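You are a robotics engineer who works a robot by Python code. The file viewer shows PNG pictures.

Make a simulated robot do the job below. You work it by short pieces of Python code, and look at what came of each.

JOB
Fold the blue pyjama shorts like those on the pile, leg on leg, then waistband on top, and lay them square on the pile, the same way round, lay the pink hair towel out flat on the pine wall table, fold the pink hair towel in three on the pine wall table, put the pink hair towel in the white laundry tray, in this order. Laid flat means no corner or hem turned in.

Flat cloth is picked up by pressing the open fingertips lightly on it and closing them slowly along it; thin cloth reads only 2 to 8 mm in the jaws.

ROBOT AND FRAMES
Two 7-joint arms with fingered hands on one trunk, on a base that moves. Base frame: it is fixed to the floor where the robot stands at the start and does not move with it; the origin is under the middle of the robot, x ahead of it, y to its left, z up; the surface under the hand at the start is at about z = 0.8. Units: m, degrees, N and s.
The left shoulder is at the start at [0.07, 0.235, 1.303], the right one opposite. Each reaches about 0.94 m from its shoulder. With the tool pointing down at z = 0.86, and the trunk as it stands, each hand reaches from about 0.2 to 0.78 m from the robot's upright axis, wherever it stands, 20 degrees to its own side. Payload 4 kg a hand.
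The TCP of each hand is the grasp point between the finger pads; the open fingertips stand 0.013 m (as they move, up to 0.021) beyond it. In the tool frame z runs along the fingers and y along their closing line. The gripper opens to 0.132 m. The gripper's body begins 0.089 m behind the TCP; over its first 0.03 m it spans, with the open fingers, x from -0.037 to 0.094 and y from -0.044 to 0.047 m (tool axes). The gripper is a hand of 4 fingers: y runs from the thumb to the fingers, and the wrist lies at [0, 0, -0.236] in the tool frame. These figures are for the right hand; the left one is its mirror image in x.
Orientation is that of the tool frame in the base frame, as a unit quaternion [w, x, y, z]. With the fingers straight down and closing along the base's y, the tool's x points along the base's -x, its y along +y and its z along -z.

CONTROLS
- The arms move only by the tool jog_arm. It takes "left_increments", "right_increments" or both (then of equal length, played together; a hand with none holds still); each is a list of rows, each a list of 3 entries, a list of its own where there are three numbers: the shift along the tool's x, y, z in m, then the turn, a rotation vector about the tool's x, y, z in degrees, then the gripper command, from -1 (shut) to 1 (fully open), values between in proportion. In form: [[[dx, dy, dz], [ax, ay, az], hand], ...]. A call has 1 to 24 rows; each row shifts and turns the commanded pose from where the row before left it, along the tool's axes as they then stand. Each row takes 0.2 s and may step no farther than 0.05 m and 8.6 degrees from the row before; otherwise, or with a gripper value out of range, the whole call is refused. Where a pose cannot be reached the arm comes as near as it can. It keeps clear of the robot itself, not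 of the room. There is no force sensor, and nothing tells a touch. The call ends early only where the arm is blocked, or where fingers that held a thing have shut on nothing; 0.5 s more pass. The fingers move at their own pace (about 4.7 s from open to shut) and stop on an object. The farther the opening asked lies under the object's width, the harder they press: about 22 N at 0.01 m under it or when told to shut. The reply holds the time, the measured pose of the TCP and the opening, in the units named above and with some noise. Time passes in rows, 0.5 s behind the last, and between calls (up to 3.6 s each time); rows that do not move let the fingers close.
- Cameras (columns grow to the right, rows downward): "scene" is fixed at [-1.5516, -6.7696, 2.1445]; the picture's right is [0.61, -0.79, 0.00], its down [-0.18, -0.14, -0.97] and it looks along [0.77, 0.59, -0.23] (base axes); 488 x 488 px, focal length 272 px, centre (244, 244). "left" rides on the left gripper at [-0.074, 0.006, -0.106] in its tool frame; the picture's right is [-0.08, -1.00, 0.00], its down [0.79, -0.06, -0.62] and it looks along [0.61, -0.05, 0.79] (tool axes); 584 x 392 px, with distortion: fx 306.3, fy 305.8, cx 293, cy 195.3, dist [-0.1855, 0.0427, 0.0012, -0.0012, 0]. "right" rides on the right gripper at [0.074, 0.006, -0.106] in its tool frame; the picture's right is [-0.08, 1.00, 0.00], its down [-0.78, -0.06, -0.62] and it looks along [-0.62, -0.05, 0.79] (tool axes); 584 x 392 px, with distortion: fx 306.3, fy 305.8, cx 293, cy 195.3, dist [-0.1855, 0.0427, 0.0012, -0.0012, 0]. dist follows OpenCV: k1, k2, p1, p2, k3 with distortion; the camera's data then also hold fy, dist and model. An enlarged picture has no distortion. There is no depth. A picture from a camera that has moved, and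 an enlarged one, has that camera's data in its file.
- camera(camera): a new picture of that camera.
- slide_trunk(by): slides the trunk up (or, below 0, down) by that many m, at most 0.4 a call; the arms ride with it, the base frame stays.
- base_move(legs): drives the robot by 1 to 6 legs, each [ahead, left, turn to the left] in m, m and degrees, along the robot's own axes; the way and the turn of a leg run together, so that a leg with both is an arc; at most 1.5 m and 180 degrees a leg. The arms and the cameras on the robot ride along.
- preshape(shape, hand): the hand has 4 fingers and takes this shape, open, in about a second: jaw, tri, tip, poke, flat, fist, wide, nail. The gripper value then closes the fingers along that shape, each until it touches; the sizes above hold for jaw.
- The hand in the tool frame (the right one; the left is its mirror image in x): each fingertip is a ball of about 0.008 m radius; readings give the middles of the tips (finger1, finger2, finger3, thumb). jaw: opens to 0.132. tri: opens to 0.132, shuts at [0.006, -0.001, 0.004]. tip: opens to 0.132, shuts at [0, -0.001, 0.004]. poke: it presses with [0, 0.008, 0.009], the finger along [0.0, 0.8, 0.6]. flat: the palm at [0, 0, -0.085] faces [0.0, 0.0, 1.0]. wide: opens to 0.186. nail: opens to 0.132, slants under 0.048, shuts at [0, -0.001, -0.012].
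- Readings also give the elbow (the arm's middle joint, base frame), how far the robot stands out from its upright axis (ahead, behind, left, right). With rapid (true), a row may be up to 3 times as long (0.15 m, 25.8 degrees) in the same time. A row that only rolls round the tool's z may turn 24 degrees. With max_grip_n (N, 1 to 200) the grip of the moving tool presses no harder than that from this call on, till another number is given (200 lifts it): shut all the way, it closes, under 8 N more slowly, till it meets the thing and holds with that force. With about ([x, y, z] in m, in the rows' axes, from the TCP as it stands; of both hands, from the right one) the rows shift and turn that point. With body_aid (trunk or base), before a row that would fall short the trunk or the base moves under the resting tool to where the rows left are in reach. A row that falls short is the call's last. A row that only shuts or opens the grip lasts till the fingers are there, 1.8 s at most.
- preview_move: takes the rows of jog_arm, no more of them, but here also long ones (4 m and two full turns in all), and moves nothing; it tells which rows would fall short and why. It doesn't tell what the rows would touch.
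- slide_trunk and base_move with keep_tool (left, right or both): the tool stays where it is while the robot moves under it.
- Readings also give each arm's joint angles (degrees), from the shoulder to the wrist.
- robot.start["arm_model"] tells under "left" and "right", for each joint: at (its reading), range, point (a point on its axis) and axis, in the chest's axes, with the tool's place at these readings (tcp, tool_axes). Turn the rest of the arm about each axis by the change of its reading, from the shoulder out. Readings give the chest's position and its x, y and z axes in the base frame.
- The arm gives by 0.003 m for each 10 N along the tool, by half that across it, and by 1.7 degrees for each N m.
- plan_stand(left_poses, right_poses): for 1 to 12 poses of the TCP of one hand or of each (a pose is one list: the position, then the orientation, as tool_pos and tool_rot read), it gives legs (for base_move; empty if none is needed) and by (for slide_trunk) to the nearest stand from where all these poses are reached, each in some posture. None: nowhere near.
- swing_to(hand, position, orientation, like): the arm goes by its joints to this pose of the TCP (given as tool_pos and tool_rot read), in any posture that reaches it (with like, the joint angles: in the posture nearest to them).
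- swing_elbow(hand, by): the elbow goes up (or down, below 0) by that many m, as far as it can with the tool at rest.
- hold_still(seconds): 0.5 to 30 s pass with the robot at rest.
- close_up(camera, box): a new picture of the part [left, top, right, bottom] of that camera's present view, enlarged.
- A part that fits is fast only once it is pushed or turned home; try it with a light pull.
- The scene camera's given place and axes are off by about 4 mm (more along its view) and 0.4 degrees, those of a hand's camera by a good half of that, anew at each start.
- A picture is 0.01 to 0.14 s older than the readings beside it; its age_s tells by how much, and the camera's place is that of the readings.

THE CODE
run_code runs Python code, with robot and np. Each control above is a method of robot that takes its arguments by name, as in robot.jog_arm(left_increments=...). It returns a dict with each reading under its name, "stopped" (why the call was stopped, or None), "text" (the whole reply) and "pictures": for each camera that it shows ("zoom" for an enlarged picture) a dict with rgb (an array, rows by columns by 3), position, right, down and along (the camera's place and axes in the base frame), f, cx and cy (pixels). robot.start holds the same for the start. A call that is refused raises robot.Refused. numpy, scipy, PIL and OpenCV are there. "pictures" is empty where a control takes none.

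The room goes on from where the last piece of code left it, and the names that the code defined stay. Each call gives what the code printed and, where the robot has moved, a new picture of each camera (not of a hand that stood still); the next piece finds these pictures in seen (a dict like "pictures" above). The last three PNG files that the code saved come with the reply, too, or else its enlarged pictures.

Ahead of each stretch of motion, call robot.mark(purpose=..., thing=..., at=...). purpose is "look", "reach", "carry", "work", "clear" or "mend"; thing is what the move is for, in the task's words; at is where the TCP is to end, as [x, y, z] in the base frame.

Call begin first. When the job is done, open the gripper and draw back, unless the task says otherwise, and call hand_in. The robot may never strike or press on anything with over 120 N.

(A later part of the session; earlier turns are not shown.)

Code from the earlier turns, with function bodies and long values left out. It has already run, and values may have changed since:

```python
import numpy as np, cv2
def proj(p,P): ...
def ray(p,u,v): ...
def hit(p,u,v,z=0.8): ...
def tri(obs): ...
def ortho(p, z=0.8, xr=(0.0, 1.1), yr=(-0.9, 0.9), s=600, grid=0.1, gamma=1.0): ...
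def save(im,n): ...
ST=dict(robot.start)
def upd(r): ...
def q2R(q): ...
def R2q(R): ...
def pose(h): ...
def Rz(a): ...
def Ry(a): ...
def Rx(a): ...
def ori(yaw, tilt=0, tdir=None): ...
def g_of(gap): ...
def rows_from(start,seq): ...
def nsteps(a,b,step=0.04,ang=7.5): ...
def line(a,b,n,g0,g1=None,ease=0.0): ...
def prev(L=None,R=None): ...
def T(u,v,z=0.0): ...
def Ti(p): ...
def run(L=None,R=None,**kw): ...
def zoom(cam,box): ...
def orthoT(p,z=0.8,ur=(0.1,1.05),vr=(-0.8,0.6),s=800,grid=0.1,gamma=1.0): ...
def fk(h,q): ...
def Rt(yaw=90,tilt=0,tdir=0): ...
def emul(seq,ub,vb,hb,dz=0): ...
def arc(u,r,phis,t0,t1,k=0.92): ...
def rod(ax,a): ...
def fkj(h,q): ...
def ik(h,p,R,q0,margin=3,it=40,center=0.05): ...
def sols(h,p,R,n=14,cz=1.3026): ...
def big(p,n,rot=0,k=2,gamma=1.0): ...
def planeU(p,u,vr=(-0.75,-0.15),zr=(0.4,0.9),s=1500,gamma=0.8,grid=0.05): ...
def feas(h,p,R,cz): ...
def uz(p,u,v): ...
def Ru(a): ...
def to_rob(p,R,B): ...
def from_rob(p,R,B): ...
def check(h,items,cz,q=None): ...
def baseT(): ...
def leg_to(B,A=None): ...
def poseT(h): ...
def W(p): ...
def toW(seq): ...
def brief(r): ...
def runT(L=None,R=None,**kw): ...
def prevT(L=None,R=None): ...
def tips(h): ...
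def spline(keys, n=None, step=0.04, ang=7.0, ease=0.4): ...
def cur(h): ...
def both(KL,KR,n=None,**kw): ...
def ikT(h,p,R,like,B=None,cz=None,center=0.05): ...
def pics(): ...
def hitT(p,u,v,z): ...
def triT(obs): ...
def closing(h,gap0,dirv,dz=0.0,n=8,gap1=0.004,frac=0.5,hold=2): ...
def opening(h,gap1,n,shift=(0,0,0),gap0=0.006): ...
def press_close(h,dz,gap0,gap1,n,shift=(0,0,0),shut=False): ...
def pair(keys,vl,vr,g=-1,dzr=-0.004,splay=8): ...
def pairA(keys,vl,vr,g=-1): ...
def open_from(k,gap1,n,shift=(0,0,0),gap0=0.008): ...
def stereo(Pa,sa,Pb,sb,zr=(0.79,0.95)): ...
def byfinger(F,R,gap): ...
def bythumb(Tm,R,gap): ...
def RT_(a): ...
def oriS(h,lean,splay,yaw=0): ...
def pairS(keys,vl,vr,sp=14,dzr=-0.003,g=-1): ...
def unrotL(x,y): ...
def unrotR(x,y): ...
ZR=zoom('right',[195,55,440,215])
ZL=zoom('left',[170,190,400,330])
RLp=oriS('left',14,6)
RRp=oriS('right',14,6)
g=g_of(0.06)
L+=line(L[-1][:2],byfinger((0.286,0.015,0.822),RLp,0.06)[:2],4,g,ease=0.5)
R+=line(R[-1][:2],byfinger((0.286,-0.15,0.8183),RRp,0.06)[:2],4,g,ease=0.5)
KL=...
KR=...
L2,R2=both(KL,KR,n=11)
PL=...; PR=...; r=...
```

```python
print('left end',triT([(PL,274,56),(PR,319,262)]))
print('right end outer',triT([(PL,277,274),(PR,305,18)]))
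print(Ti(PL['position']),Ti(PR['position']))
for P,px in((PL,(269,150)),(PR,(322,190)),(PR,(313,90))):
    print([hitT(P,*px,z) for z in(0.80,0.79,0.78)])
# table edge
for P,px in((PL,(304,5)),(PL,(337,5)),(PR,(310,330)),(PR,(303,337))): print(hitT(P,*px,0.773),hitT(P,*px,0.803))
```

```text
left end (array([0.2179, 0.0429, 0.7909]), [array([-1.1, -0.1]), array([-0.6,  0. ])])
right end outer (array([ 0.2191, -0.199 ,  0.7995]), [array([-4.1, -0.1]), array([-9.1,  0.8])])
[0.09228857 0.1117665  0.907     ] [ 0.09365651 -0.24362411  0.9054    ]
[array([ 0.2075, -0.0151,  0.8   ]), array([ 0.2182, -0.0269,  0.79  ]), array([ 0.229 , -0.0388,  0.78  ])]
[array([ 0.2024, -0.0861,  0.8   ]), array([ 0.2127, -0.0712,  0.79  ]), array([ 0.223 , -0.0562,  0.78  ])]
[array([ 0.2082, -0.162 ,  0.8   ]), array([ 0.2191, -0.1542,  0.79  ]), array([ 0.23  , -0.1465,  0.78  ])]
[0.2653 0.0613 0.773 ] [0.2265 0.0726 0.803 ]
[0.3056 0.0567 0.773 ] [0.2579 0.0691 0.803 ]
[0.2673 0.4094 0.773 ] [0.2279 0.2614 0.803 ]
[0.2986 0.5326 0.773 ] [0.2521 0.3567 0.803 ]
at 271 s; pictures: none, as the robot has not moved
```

```python
robot.mark(purpose='reach',thing='folded blue pyjama shorts, cross fold',at=W((0.25,-0.075,0.81)))
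RLs=oriS('left',55,9);RRs=oriS('right',55,9)
vl,vr=0.015,-0.168
KL=[cur('left'),byfinger((0.185,vl+0.003,0.778),oriS('left',53,9),0.076),byfinger((0.215,vl,0.768),RLs,0.08),byfinger((0.243,vl,0.772),RLs,0.08)]
KR=[cur('right'),byfinger((0.185,vr+0.005,0.776),oriS('right',53,9),0.076),byfinger((0.215,vr,0.767),RRs,0.08),byfinger((0.243,vr,0.771),RRs,0.08)]
L,R=both(KL,KR,n=8)
r=prevT(L,R);print(r['text'][:100],len(L))
if 'every row' in r['text']:
    r=runT(L,R)
    PL,PR=pics();print(tips('left'),tips('right'))
    big(PL,'a.png',rot=90,gamma=0.5);big(PR,'b.png',rot=-90,gamma=0.5)
```

```text
left hand would fall short: row 3 (row 3: joint 3 at its end (1 is at the shoulder); short by 0.008 m and 1.0 degrees; another posture of the arm reaches the last pose; with body_aid the robot looks for a place from which the rows are in reach)
right hand would fall short: row 2, 3, 4, 5 (row 2: joint 3 at its end (1 is at the shoulder); short by 0.011 m and 1.0 degrees; another posture of the arm reaches the last pose; with body_aid the robot looks for a place from which the rows are in reach)
left fingertips at the last pose, as now bent (base frame): [[0.217, 0.128, 0.774], [0.224, 0.106, 0.777], [0.23, 0.084, 0.779], [0.269, 0.125, 0.848]]
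right fingertips at the last pose, as now bent (base frame): [[0.302, -0.083, 0.773], [0.291, -0.063, 0.775], [0.281, -0.042, 0.777], [0.337, -0.045, 0.848]]
left hand would fall short: row 3 (row 3: joint 3 at its end (1 is at the shoulder); short by 0.008  8
at 271 s; pictures: scene
```

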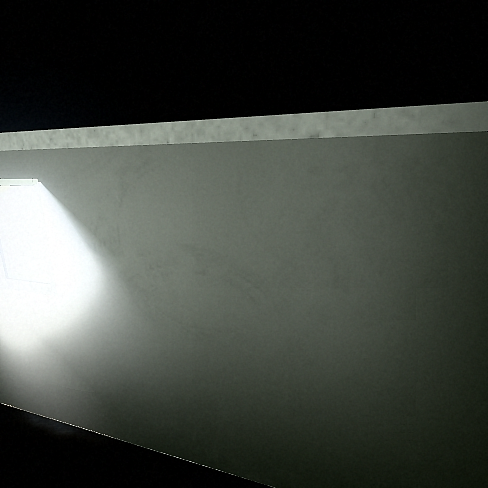

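```python
for sp,ln in((15,53),(18,53),(15,50),(20,50)):
    RLs=oriS('left',ln,sp);RRs=oriS('right',ln,sp)
    KL=[cur('left'),byfinger((0.185,vl+0.003,0.778),oriS('left',(50+ln)/2,sp-1.5),0.076),byfinger((0.215,vl,0.768),RLs,0.08),byfinger((0.242,vl,0.772),RLs,0.08)]
    KR=[cur('right'),byfinger((0.185,vr+0.005,0.776),oriS('right',(50+ln)/2,sp-1.5),0.076),byfinger((0.215,vr,0.767),RRs,0.08),byfinger((0.242,vr,0.771),RRs,0.08)]
    L,R=both(KL,KR,n=8)
    r=prevT(L,R);print(sp,ln,r['text'][:100],len(L))
    if 'every row' in r['text']: break
if 'every row' in r['text']:
    r=runT(L,R)
    PL,PR=pics();print(tips('left'),tips('right'))
    big(PL,'a.png',rot=90,gamma=0.5);big(PR,'b.png',rot=-90,gamma=0.5)
```

```text
left hand would fall short: row 2 (row 2: joint 3 at its end (1 is at the shoulder); short by 0.011 m and 1.0 degrees; another posture of the arm reaches the last pose; with body_aid the robot looks for a place from which the rows are in reach)
left fingertips at the last pose, as now bent (base frame): [[0.218, 0.128, 0.772], [0.223, 0.106, 0.777], [0.227, 0.084, 0.78], [0.27, 0.125, 0.846]]
right fingertips at the last pose, as now bent (base frame): [[0.303, -0.082, 0.771], [0.29, -0.063, 0.775], [0.279, -0.044, 0.778], [0.338, -0.044, 0.846]]
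15 53 left hand would fall short: row 2 (row 2: joint 3 at its end (1 is at the shoulder); short by 0.011  8
left hand would fall short: row 2 (row 2: joint 3 at its end (1 is at the shoulder); short by 0.015 m and 2.0 degrees; another posture of the arm reaches the last pose; with body_aid the robot looks for a place from which the rows are in reach)
left fingertips at the last pose, as now bent (base frame): [[0.219, 0.128, 0.771], [0.223, 0.106, 0.776], [0.226, 0.083, 0.781], [0.27, 0.125, 0.846]]
right fingertips at the last pose, as now bent (base frame): [[0.304, -0.081, 0.77], [0.29, -0.063, 0.774], [0.278, -0.044, 0.779], [0.338, -0.044, 0.846]]
18 53 left hand would fall short: row 2 (row 2: joint 3 at its end (1 is at the shoulder); short by 0.015  8
every row is in reach
left fingertips at the last pose, as now bent (base frame): [[0.219, 0.128, 0.772], [0.223, 0.106, 0.776], [0.227, 0.084, 0.78], [0.274, 0.127, 0.843]]
right fingertips at the last pose, as now bent (base frame): [[0.303, -0.082, 0.77], [0.29, -0.063, 0.774], [0.279, -0.043, 0.778], [0.342, -0.043, 0.843]]
15 50 every row is in reach
left fingertips at the last pose, as now bent (base frame): [[0.219, 0.128, 0. 8
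t 278.6 stopped None
  left uvz [0.2694 0.016  0.8117] z-axis [ 0.74  -0.252 -0.623] y-axis [-0.644  0.002 -0.765] gap 0.0787 q [50.9, 43.9, -96.5, 110.8, 7.6, -52.0, -92.7] elb [-0.02  0.39  1.09]
  right uvz [ 0.2695 -0.1684  0.8104] z-axis [ 0.736  0.259 -0.626] y-axis [-0.647 -0.002 -0.762] gap 0.0787 q [49.7, 48.3, -95.2, 112.0, 7.2, -48.8, -93.0] elb [-0.03 -0.54  1.1 ]
  base [-0.299 -0.06   0.5  ] chest z 1.2631
[[ 0.247   0.0363  0.7691]
 [ 0.2422  0.0148  0.7711]
 [ 0.2387 -0.0079  0.7752]
 [ 0.3045  0.0144  0.8479]] [[ 0.2477 -0.1894  0.7661]
 [ 0.2429 -0.167   0.7711]
 [ 0.2392 -0.145   0.7752]
 [ 0.3036 -0.1684  0.8459]]
at 279 s; pictures: scene, right, left, a.png, b.png
```

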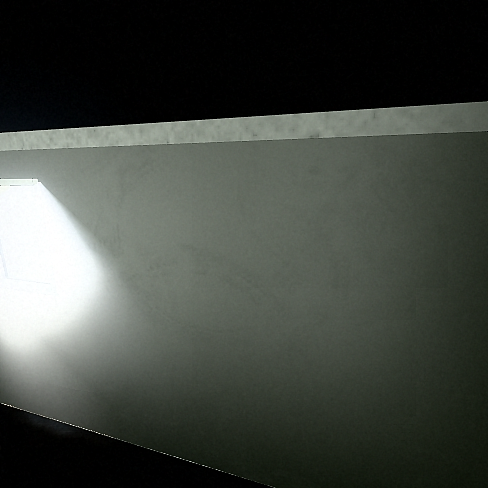

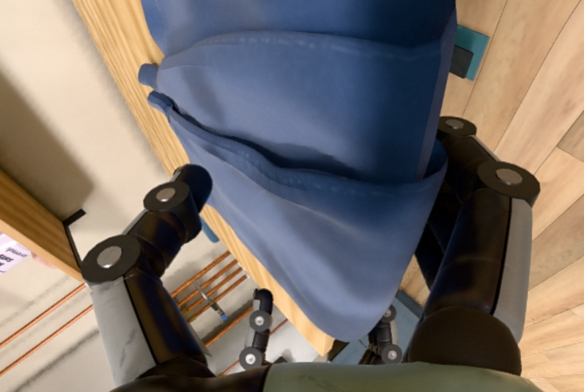

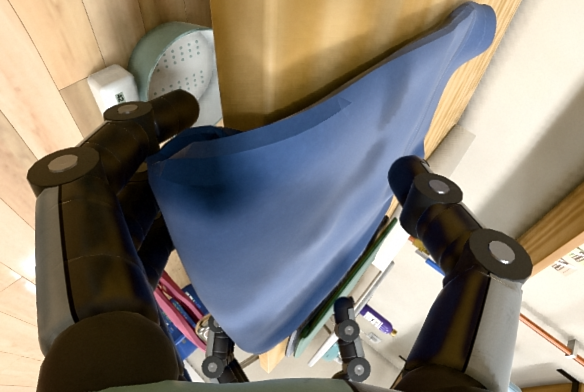

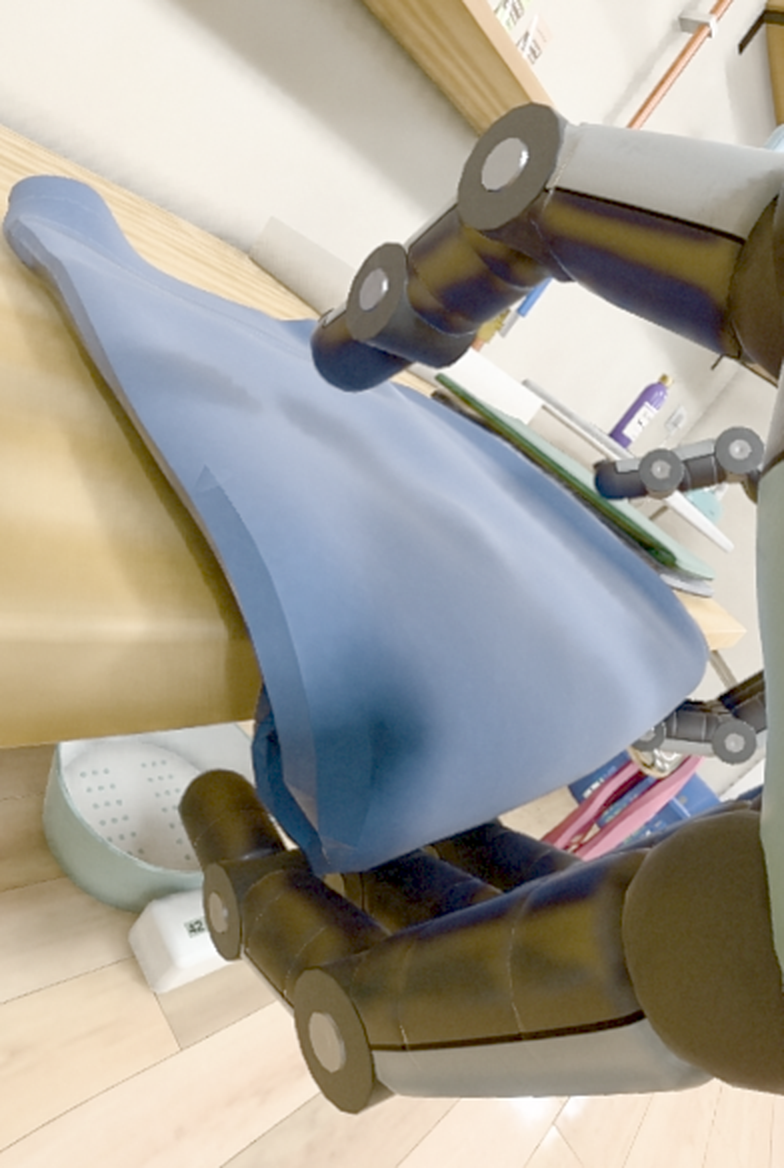

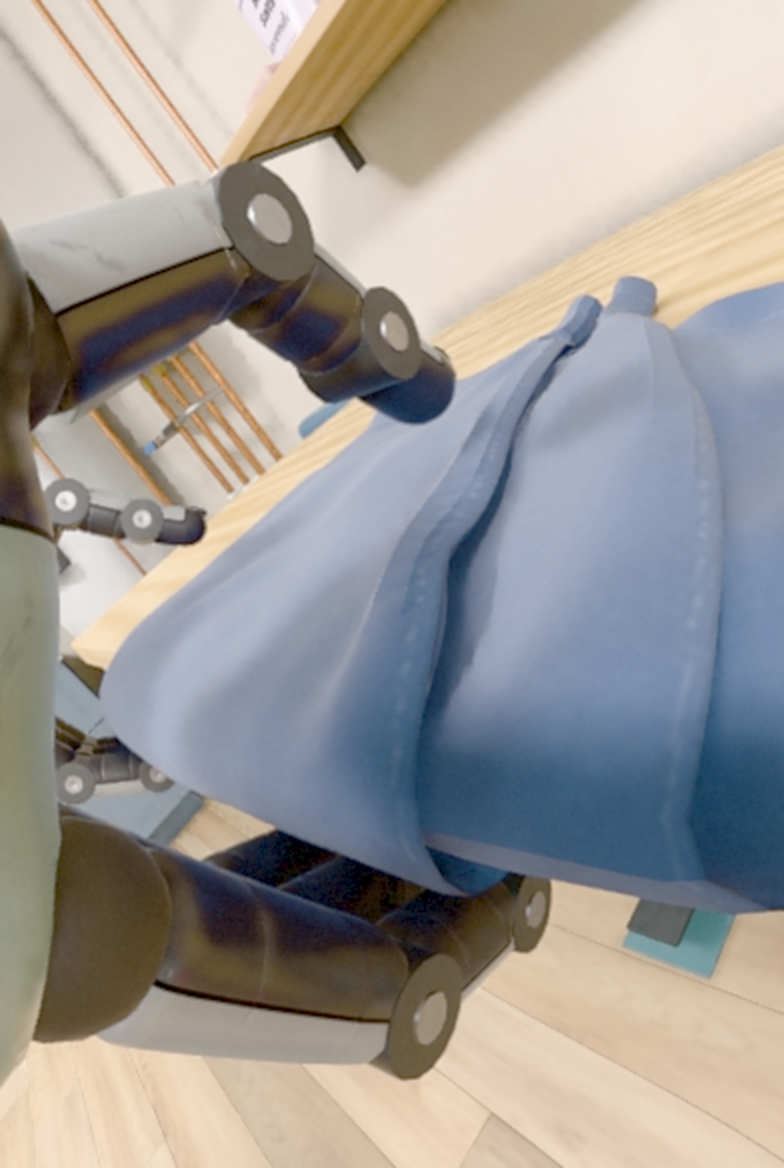

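```python
n=13;L=[];R=[]
for i in range(1,n+1):
    gp=0.08+(0.012-0.08)*i/n;f=min(1,i/10)
    u=0.242-0.001*f+0.003*max(0,(i-9)/4);z=0.772+0.040*f
    L.append(byfinger((u,vl,z),RLs,gp));R.append(byfinger((u,vr+0.011*min(1,i/2),z-0.002),RRs,gp))
L+=[(L[-1][0],RLs,-1.0)]*2;R+=[(R[-1][0],RRs,-1.0)]*2
r=prevT(L,R);print(r['text'][:100],len(L))
if 'every row' in r['text']:
    r=runT(L,R)
    PL,PR=pics();print(tips('left'),tips('right'))
    big(PL,'a.png',rot=90,gamma=0.5);big(PR,'b.png',rot=-90,gamma=0.5)
```

```text
every row is in reach
left fingertips at the last pose, as now bent (base frame): [[0.198, 0.12, 0.783], [0.201, 0.097, 0.786], [0.205, 0.075, 0.79], [0.258, 0.121, 0.862]]
right fingertips at the last pose, as now bent (base frame): [[0.278, -0.08, 0.779], [0.266, -0.062, 0.785], [0.254, -0.042, 0.788], [0.321, -0.04, 0.86]]
every row is in reach
left fingertips at the last pose, as now bent (base frame): [[0.198, 0.12, 0.7 15
t 282.5 stopped None
  left uvz [0.2496 0.0158 0.8262] z-axis [ 0.739 -0.267 -0.619] y-axis [-0.642 -0.001 -0.766] gap 0.0089 q [50.7, 46.1, -97.2, 115.6, 10.0, -53.5, -94.6] elb [-0.03  0.4   1.09]
  right uvz [ 0.2494 -0.1581  0.8234] z-axis [ 0.741  0.261 -0.619] y-axis [-0.641 -0.    -0.767] gap 0.012 q [49.1, 48.6, -96.2, 116.3, 11.1, -52.5, -96.1] elb [-0.04 -0.54  1.09]
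  base [-0.299 -0.06   0.5  ] chest z 1.2631
[[ 0.2531  0.037   0.8171]
 [ 0.2454  0.0146  0.8135]
 [ 0.2417 -0.007   0.8224]
 [ 0.2568  0.0154  0.8328]] [[ 0.2518 -0.1797  0.8126]
 [ 0.2462 -0.1572  0.8128]
 [ 0.2412 -0.135   0.8187]
 [ 0.2597 -0.1575  0.832 ]]
at 283 s; pictures: scene, right, left, a.png, b.png
```

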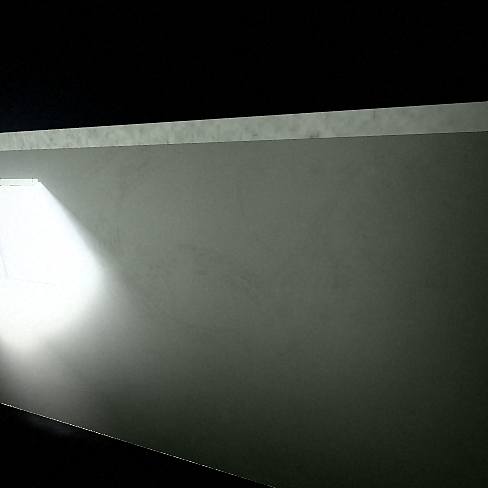

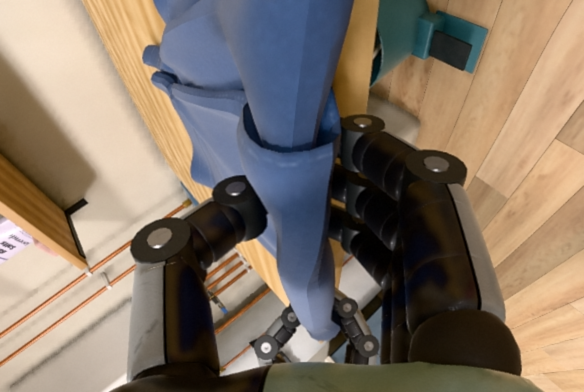

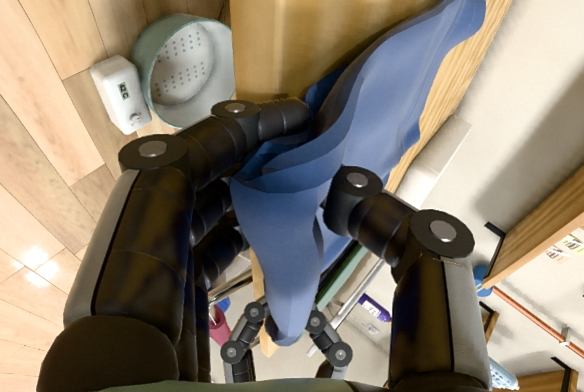

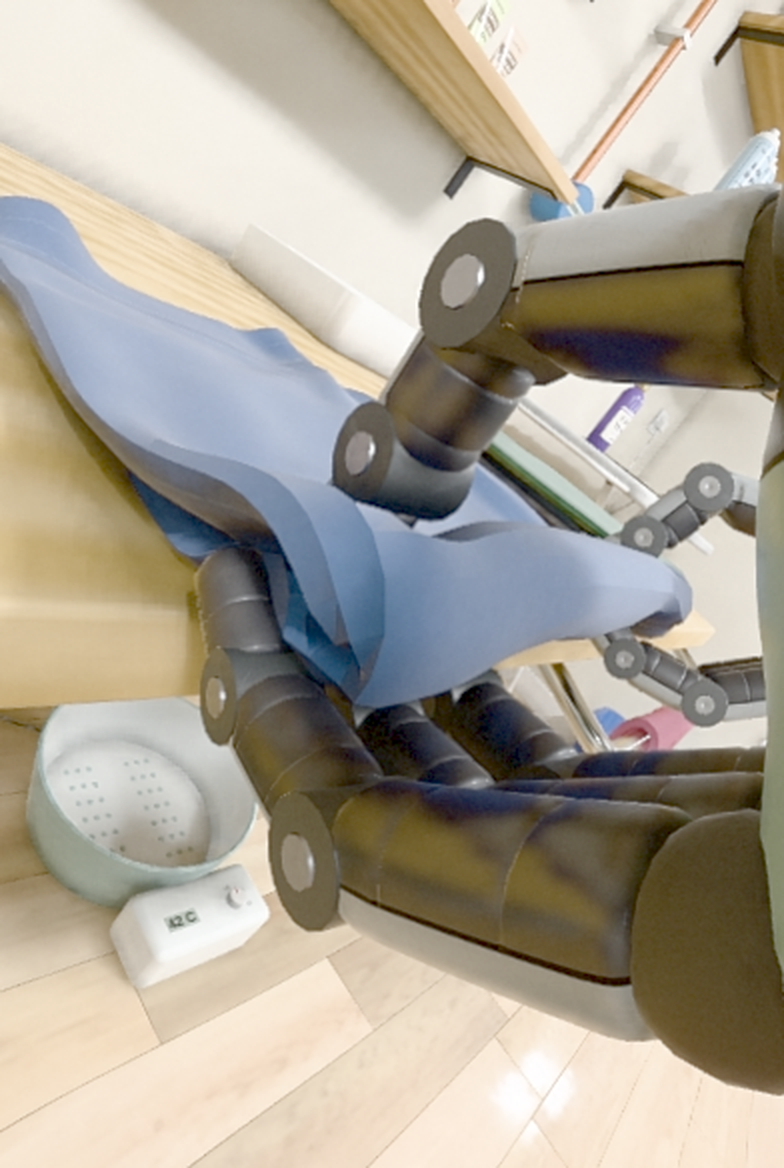

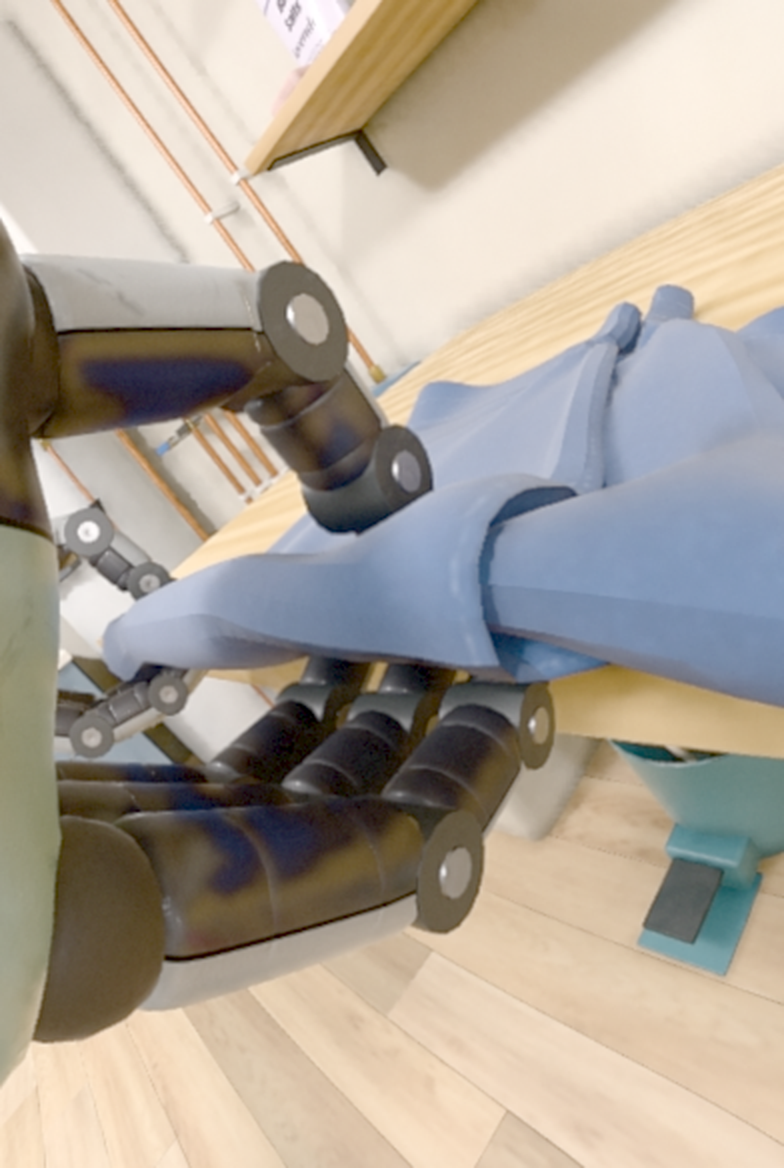

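```python
robot.mark(purpose='carry',thing='folded blue pyjama shorts',at=W((0.345,-0.465,0.865)))
L,R=both(*pairS([(0.272,0.875,46),(0.335,0.96,35),(0.405,1.05,24),(0.435,1.12,18)],0.0155,-0.159,sp=15,dzr=-0.003),n=17)
r=prevT(L,R);print(r['text'][:300],len(L))
if 'every row' in r['text']:
    r=runT(L,R)
    PL,PR=pics()
    big(PL,'a.png',rot=90,gamma=0.5);big(PR,'b.png',rot=-90,gamma=0.5)
```

```text
every row is in reach
left fingertips at the last pose, as now bent (base frame): [[0.387, 0.197, 1.111], [0.388, 0.172, 1.111], [0.398, 0.153, 1.119], [0.406, 0.181, 1.122]]
right fingertips at the last pose, as now bent (base frame): [[0.467, -0.007, 1.107], [0.455, 0.012, 1.111], [0.445, 0.032, 1.118], [0.475, 0.019, 1.12]]
every row is in reach
left fingertips at the last pose, as now bent (base frame): [[0.387, 0.197, 1.111], [0.388, 0.172, 1.111], [0.398, 0.153, 1.119], [0.406, 0.181, 1.122]]
right fingertips at the last pose, as now bent (base frame): [[0.467, -0.007, 1.107], [0.455, 0.012, 1.111], [0.445, 0.032, 1 17
t 287.3 stopped None
  left uvz [0.4347 0.0135 1.121 ] z-axis [ 0.296 -0.259 -0.919] y-axis [-0.952 -0.006 -0.305] gap 0.0074 q [108.1, 16.6, -97.1, 58.9, -73.4, 14.7, -45.8] elb [0.09 0.24 1.37]
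  right uvz [ 0.4343 -0.159   1.1197] z-axis [ 0.298  0.265 -0.917] y-axis [-0.951  0.003 -0.308] gap 0.0104 q [107.6, 20.3, -95.8, 61.3, -74.0, 13.6, -46.9] elb [ 0.09 -0.39  1.36]
  base [-0.299 -0.06   0.5  ] chest z 1.2628
at 288 s; pictures: scene, right, left, a.png, b.png
```

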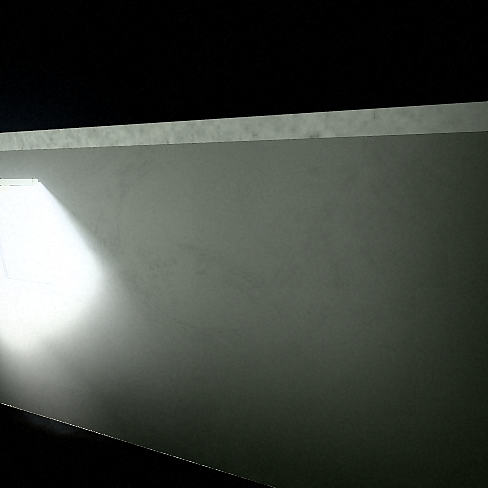

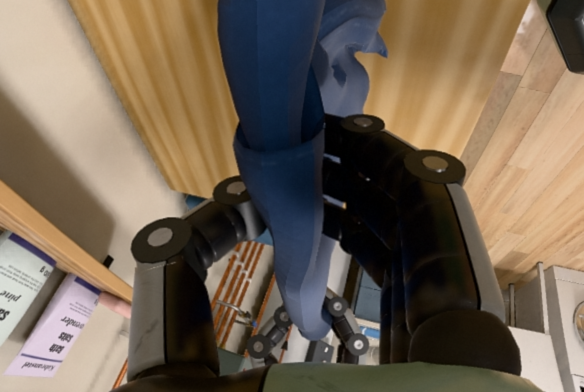

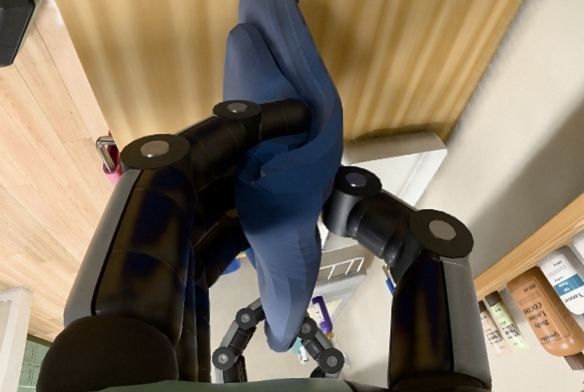

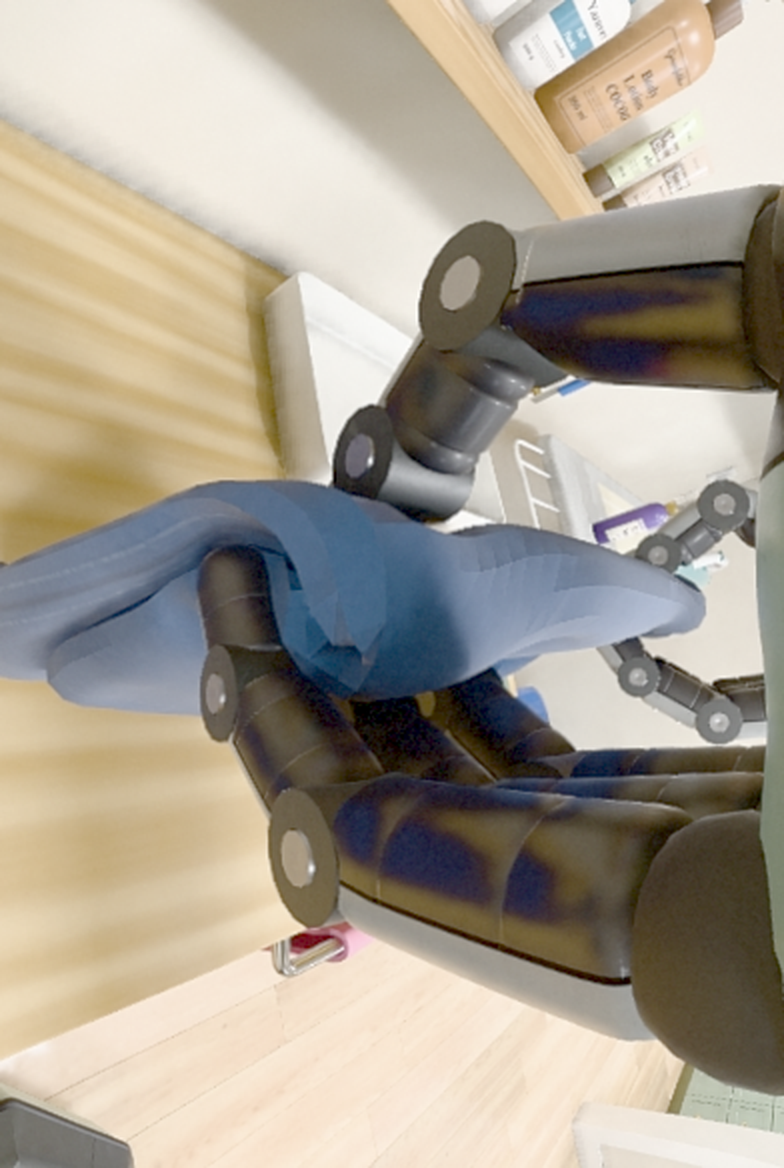

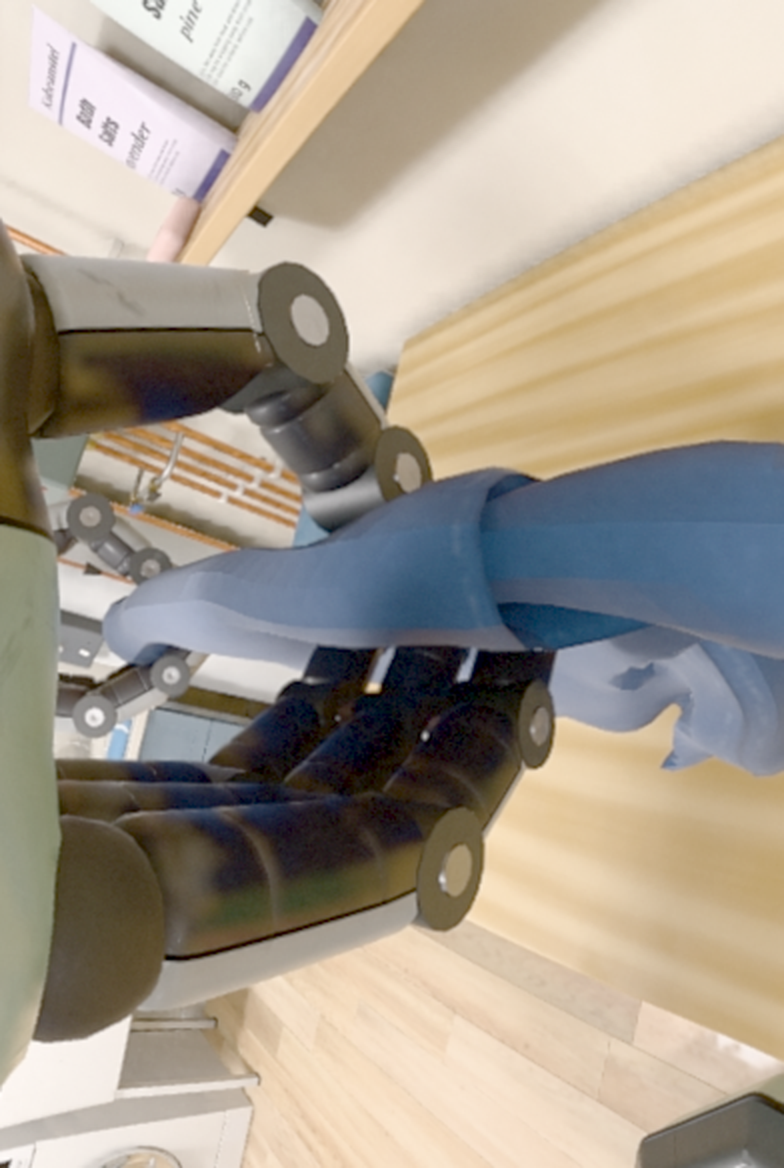

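```python
ZR=zoom('right',[305,0,405,125]);big(ZR,'b.png',rot=-90,gamma=0.5)
ZL=zoom('left',[200,0,350,120]);big(ZL,'a.png',rot=90,gamma=0.5)
print(Ti(PR['position']));print([hitT(PR,385,57,z) for z in (1.02,0.99,0.96)])
```

```text
[ 0.40398264 -0.25715996  1.1972    ]
[array([ 0.4067, -0.1634,  1.02  ]), array([ 0.4072, -0.1475,  0.99  ]), array([ 0.4076, -0.1316,  0.96  ])]
at 290 s; pictures: b.png, a.png
```

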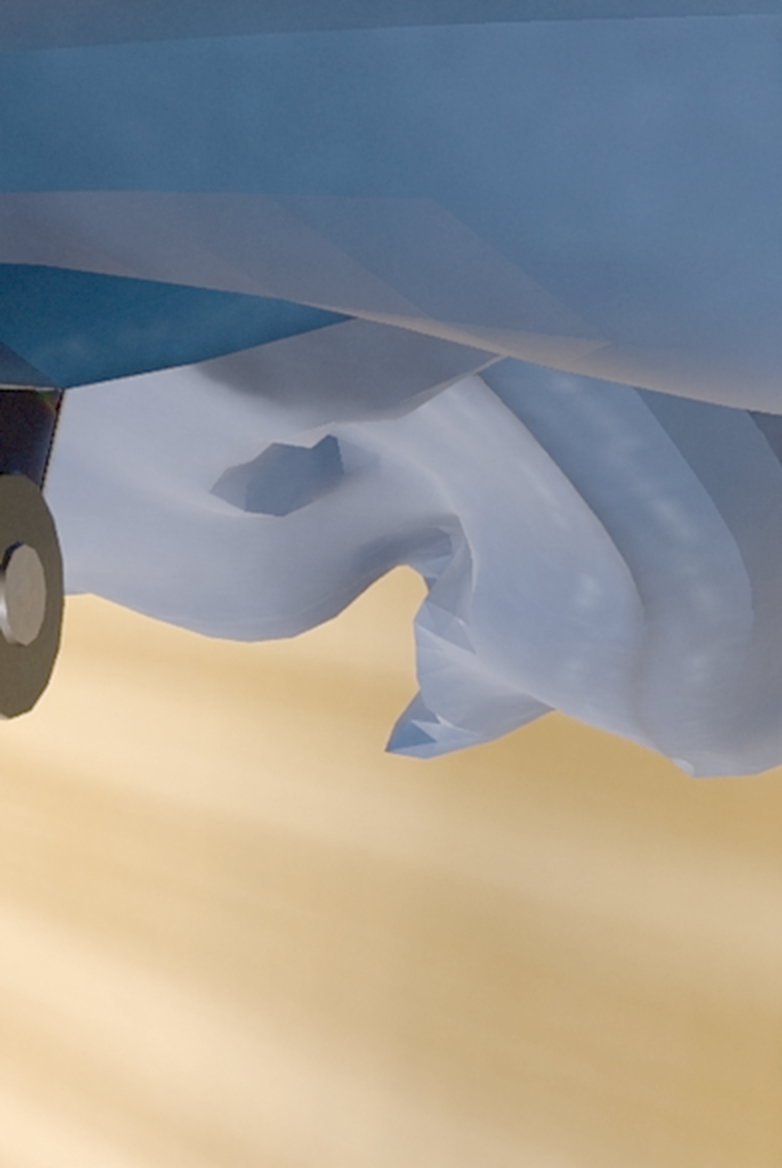

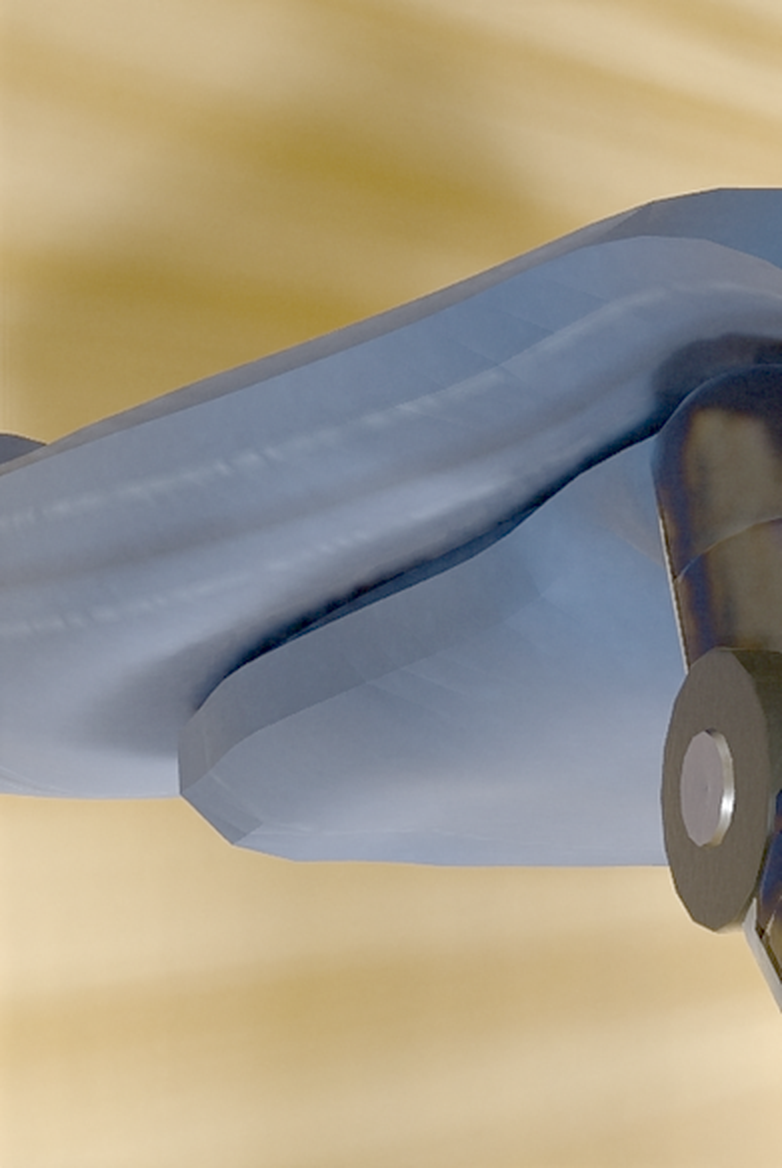

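```python
robot.mark(purpose='mend',thing='blue pyjama shorts, crumpled hem corner',at=W((0.495,-0.07,0.857)))
B=(-0.10,-0.072,0)
for h,v in(('left',0.0155),('right',-0.159)):
    check(h,[(np.array((u,v,z)),oriS(h,t,12),B) for u,z,t in[(0.435,1.12,18),(0.30,1.085,6),(0.36,0.995,3),(0.44,0.91,0),(0.495,0.857,0)]],1.263,np.radians(ST[h+'_joint angles']))
```

```text
left [0.44 0.02 1.12] err 0.000 [110.  36. -88. 114. -81.   6. -12.] elb [0.25 0.35 1.37] wr [0.36 0.06 1.34]
left [0.3  0.02 1.08] err 0.000 [111.  40. -86. 133. -79.  16.   7.] elb [0.24 0.36 1.37] wr [0.28 0.06 1.31]
left [0.36 0.02 1.  ] err 0.000 [101.  38. -97. 119. -74.   7.  -7.] elb [0.26 0.35 1.32] wr [0.35 0.06 1.23]
left [0.44 0.02 0.91] err 0.000 [  93.   30. -103.   95.  -67.    7.  -24.] elb [0.29 0.31 1.27] wr [0.44 0.06 1.14]
left [0.5  0.02 0.86] err 0.000 [  88.   23. -107.   77.  -63.    9.  -34.] elb [0.3  0.27 1.25] wr [0.49 0.06 1.09]
right [ 0.44 -0.16  1.12] err 0.000 [110.  37. -87. 114. -81.   6. -12.] elb [ 0.25 -0.49  1.37] wr [ 0.36 -0.21  1.34]
right [ 0.3  -0.16  1.08] err 0.000 [113.  40. -89. 133. -77.  17.   7.] elb [ 0.23 -0.51  1.38] wr [ 0.28 -0.21  1.31]
right [ 0.36 -0.16  1.  ] err 0.000 [103.  37. -99. 119. -72.   7.  -7.] elb [ 0.26 -0.49  1.33] wr [ 0.35 -0.21  1.23]
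right [ 0.44 -0.16  0.91] err 0.000 [  94.   30. -105.   96.  -66.    8.  -24.] elb [ 0.29 -0.45  1.28] wr [ 0.44 -0.21  1.14]
right [ 0.5  -0.16  0.86] err 0.000 [  89.   23. -109.   77.  -62.   10.  -33.] elb [ 0.3  -0.41  1.25] wr [ 0.49 -0.21  1.09]
at 290 s; pictures: none, as the robot has not moved
```

```python
r=upd(robot.base_move(legs=[leg_to(B)],keep_tool='both'));brief(r)
L,R=both(*pairS([(0.35,1.11,10),(0.295,1.078,5),(0.315,1.035,4),(0.37,0.98,2),(0.44,0.912,0),(0.493,0.858,0)],0.0155,-0.159,sp=13,dzr=-0.002),n=20)
r=prevT(L,R);print(r['text'][:300],len(L))
if 'every row' in r['text']:
    r=runT(L,R)
    PL,PR=pics()
    big(PL,'a.png',rot=90,gamma=0.5);big(PR,'b.png',rot=-90,gamma=0.5)
```

```text
t 295.1 stopped None
  left uvz [0.4336 0.0156 1.1213] z-axis [ 0.303 -0.257 -0.918] y-axis [-0.95   0.001 -0.314] gap 0.0074 q [109.1, 40.0, -85.9, 115.6, -79.4, 6.0, -13.4] elb [0.24 0.36 1.36]
  right uvz [ 0.4333 -0.1577  1.1194] z-axis [ 0.302  0.265 -0.916] y-axis [-0.95   0.003 -0.312] gap 0.0104 q [107.8, 38.3, -84.7, 115.0, -79.6, 5.1, -12.5] elb [ 0.24 -0.5   1.36]
  base [-0.101 -0.074  0.   ] chest z 1.2632
every row is in reach
left fingertips at the last pose, as now bent (base frame): [[0.439, 0.217, 0.85], [0.439, 0.193, 0.853], [0.452, 0.174, 0.859], [0.458, 0.202, 0.857]]
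right fingertips at the last pose, as now bent (base frame): [[0.517, 0.014, 0.847], [0.506, 0.034, 0.851], [0.5, 0.056, 0.857], [0.528, 0.042, 0.855]]
every row is in reach
left fingertips at the last pose, as now bent (base frame): [[0.439, 0.217, 0.85], [0.439, 0.193, 0.853], [0.452, 0.174, 0.859], [0.458, 0.202, 0.857]]
right fingertips at the last pose, as now bent (base frame): [[0.517, 0.014, 0.847], [0.506, 0.034, 0.851], [0.5, 0.056, 0.857 20
t 299.9 stopped None
  left uvz [0.4937 0.0139 0.8597] z-axis [-0.003 -0.23  -0.973] y-axis [-1.    -0.001  0.003] gap 0.007 q [93.4, 24.0, -114.1, 80.8, -56.5, 13.5, -30.3] elb [0.3  0.27 1.27]
  right uvz [ 0.4939 -0.1578  0.8577] z-axis [-0.003  0.225 -0.974] y-axis [-1.     0.001  0.004] gap 0.0103 q [92.5, 22.3, -112.9, 79.6, -57.5, 12.8, -30.2] elb [ 0.3  -0.42  1.26]
  base [-0.101 -0.074  0.   ] chest z 1.2622
at 300 s; pictures: scene, right, left, a.png, b.png
```

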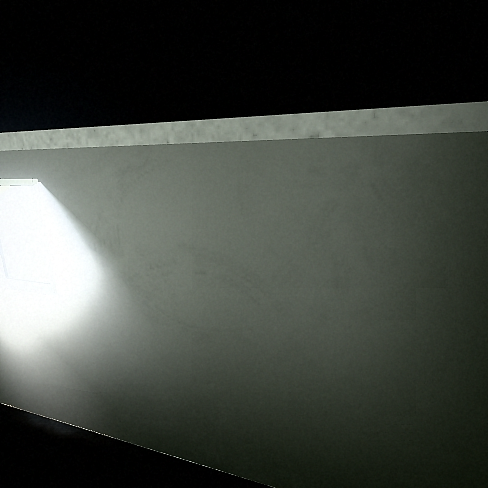

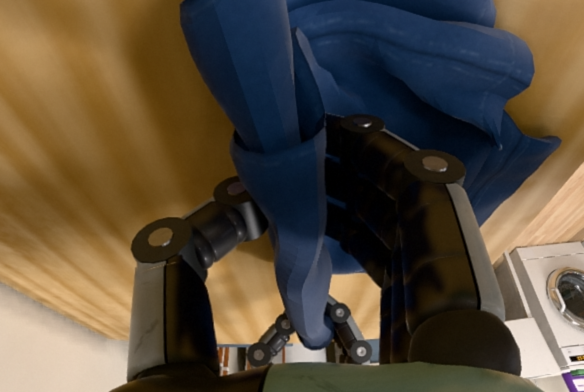

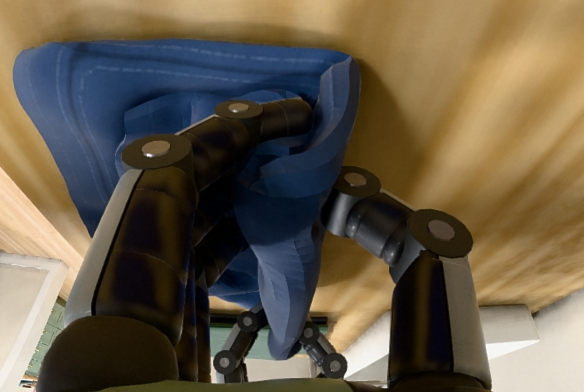

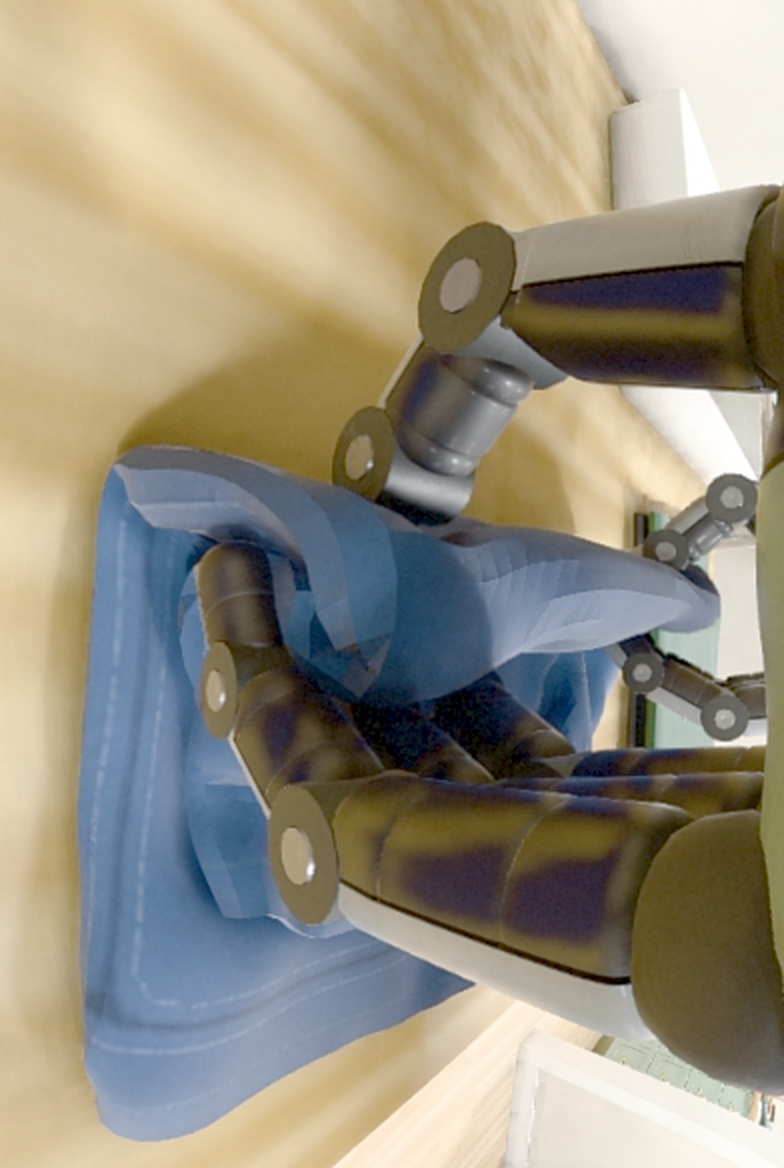

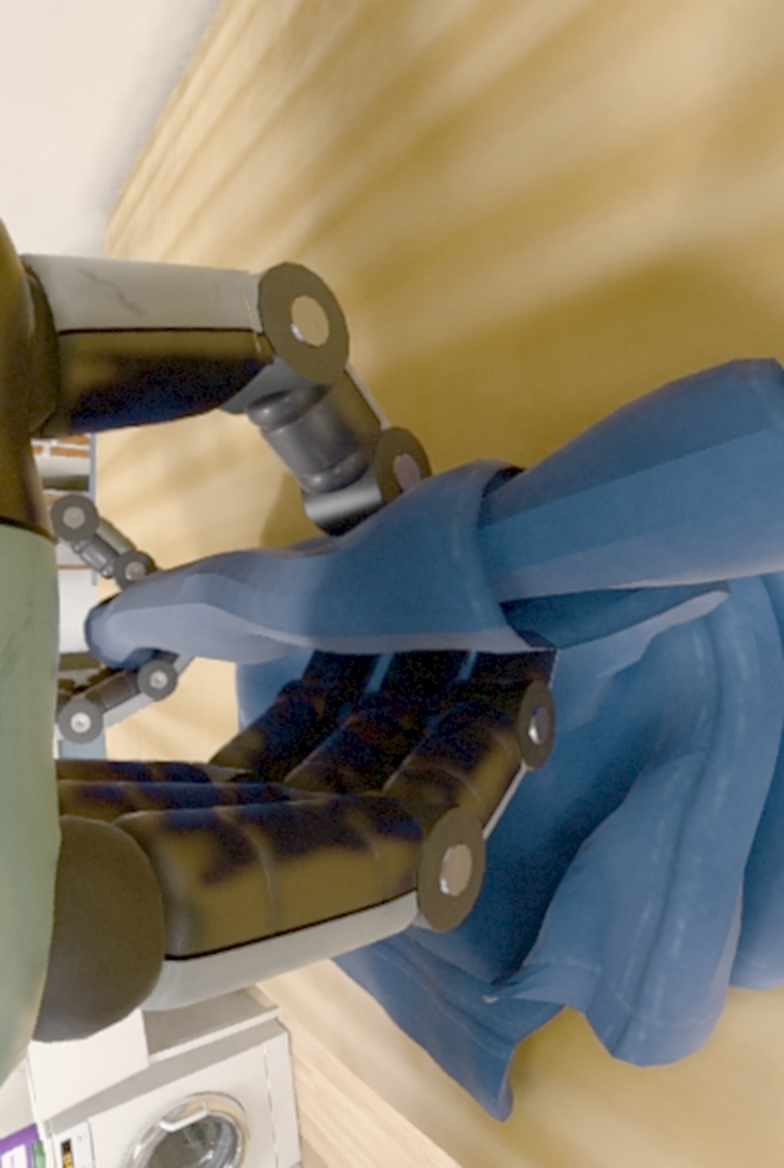

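```python
ZR=zoom('right',[380,0,584,190]);big(ZR,'b.png',rot=-90,gamma=0.45)
ZR2=zoom('right',[280,0,450,130]);big(ZR2,'a.png',rot=-90,gamma=0.45)
B_=orthoT(PR,0.825,(0.22,0.6),(-0.3,0.05),2400,0.025,0.5);save(B_,'c.png')
print(Ti(PR['position']))
```

```text
[ 0.48806277 -0.2527347   0.9458    ]
at 300 s; pictures: b.png, a.png, c.png
```

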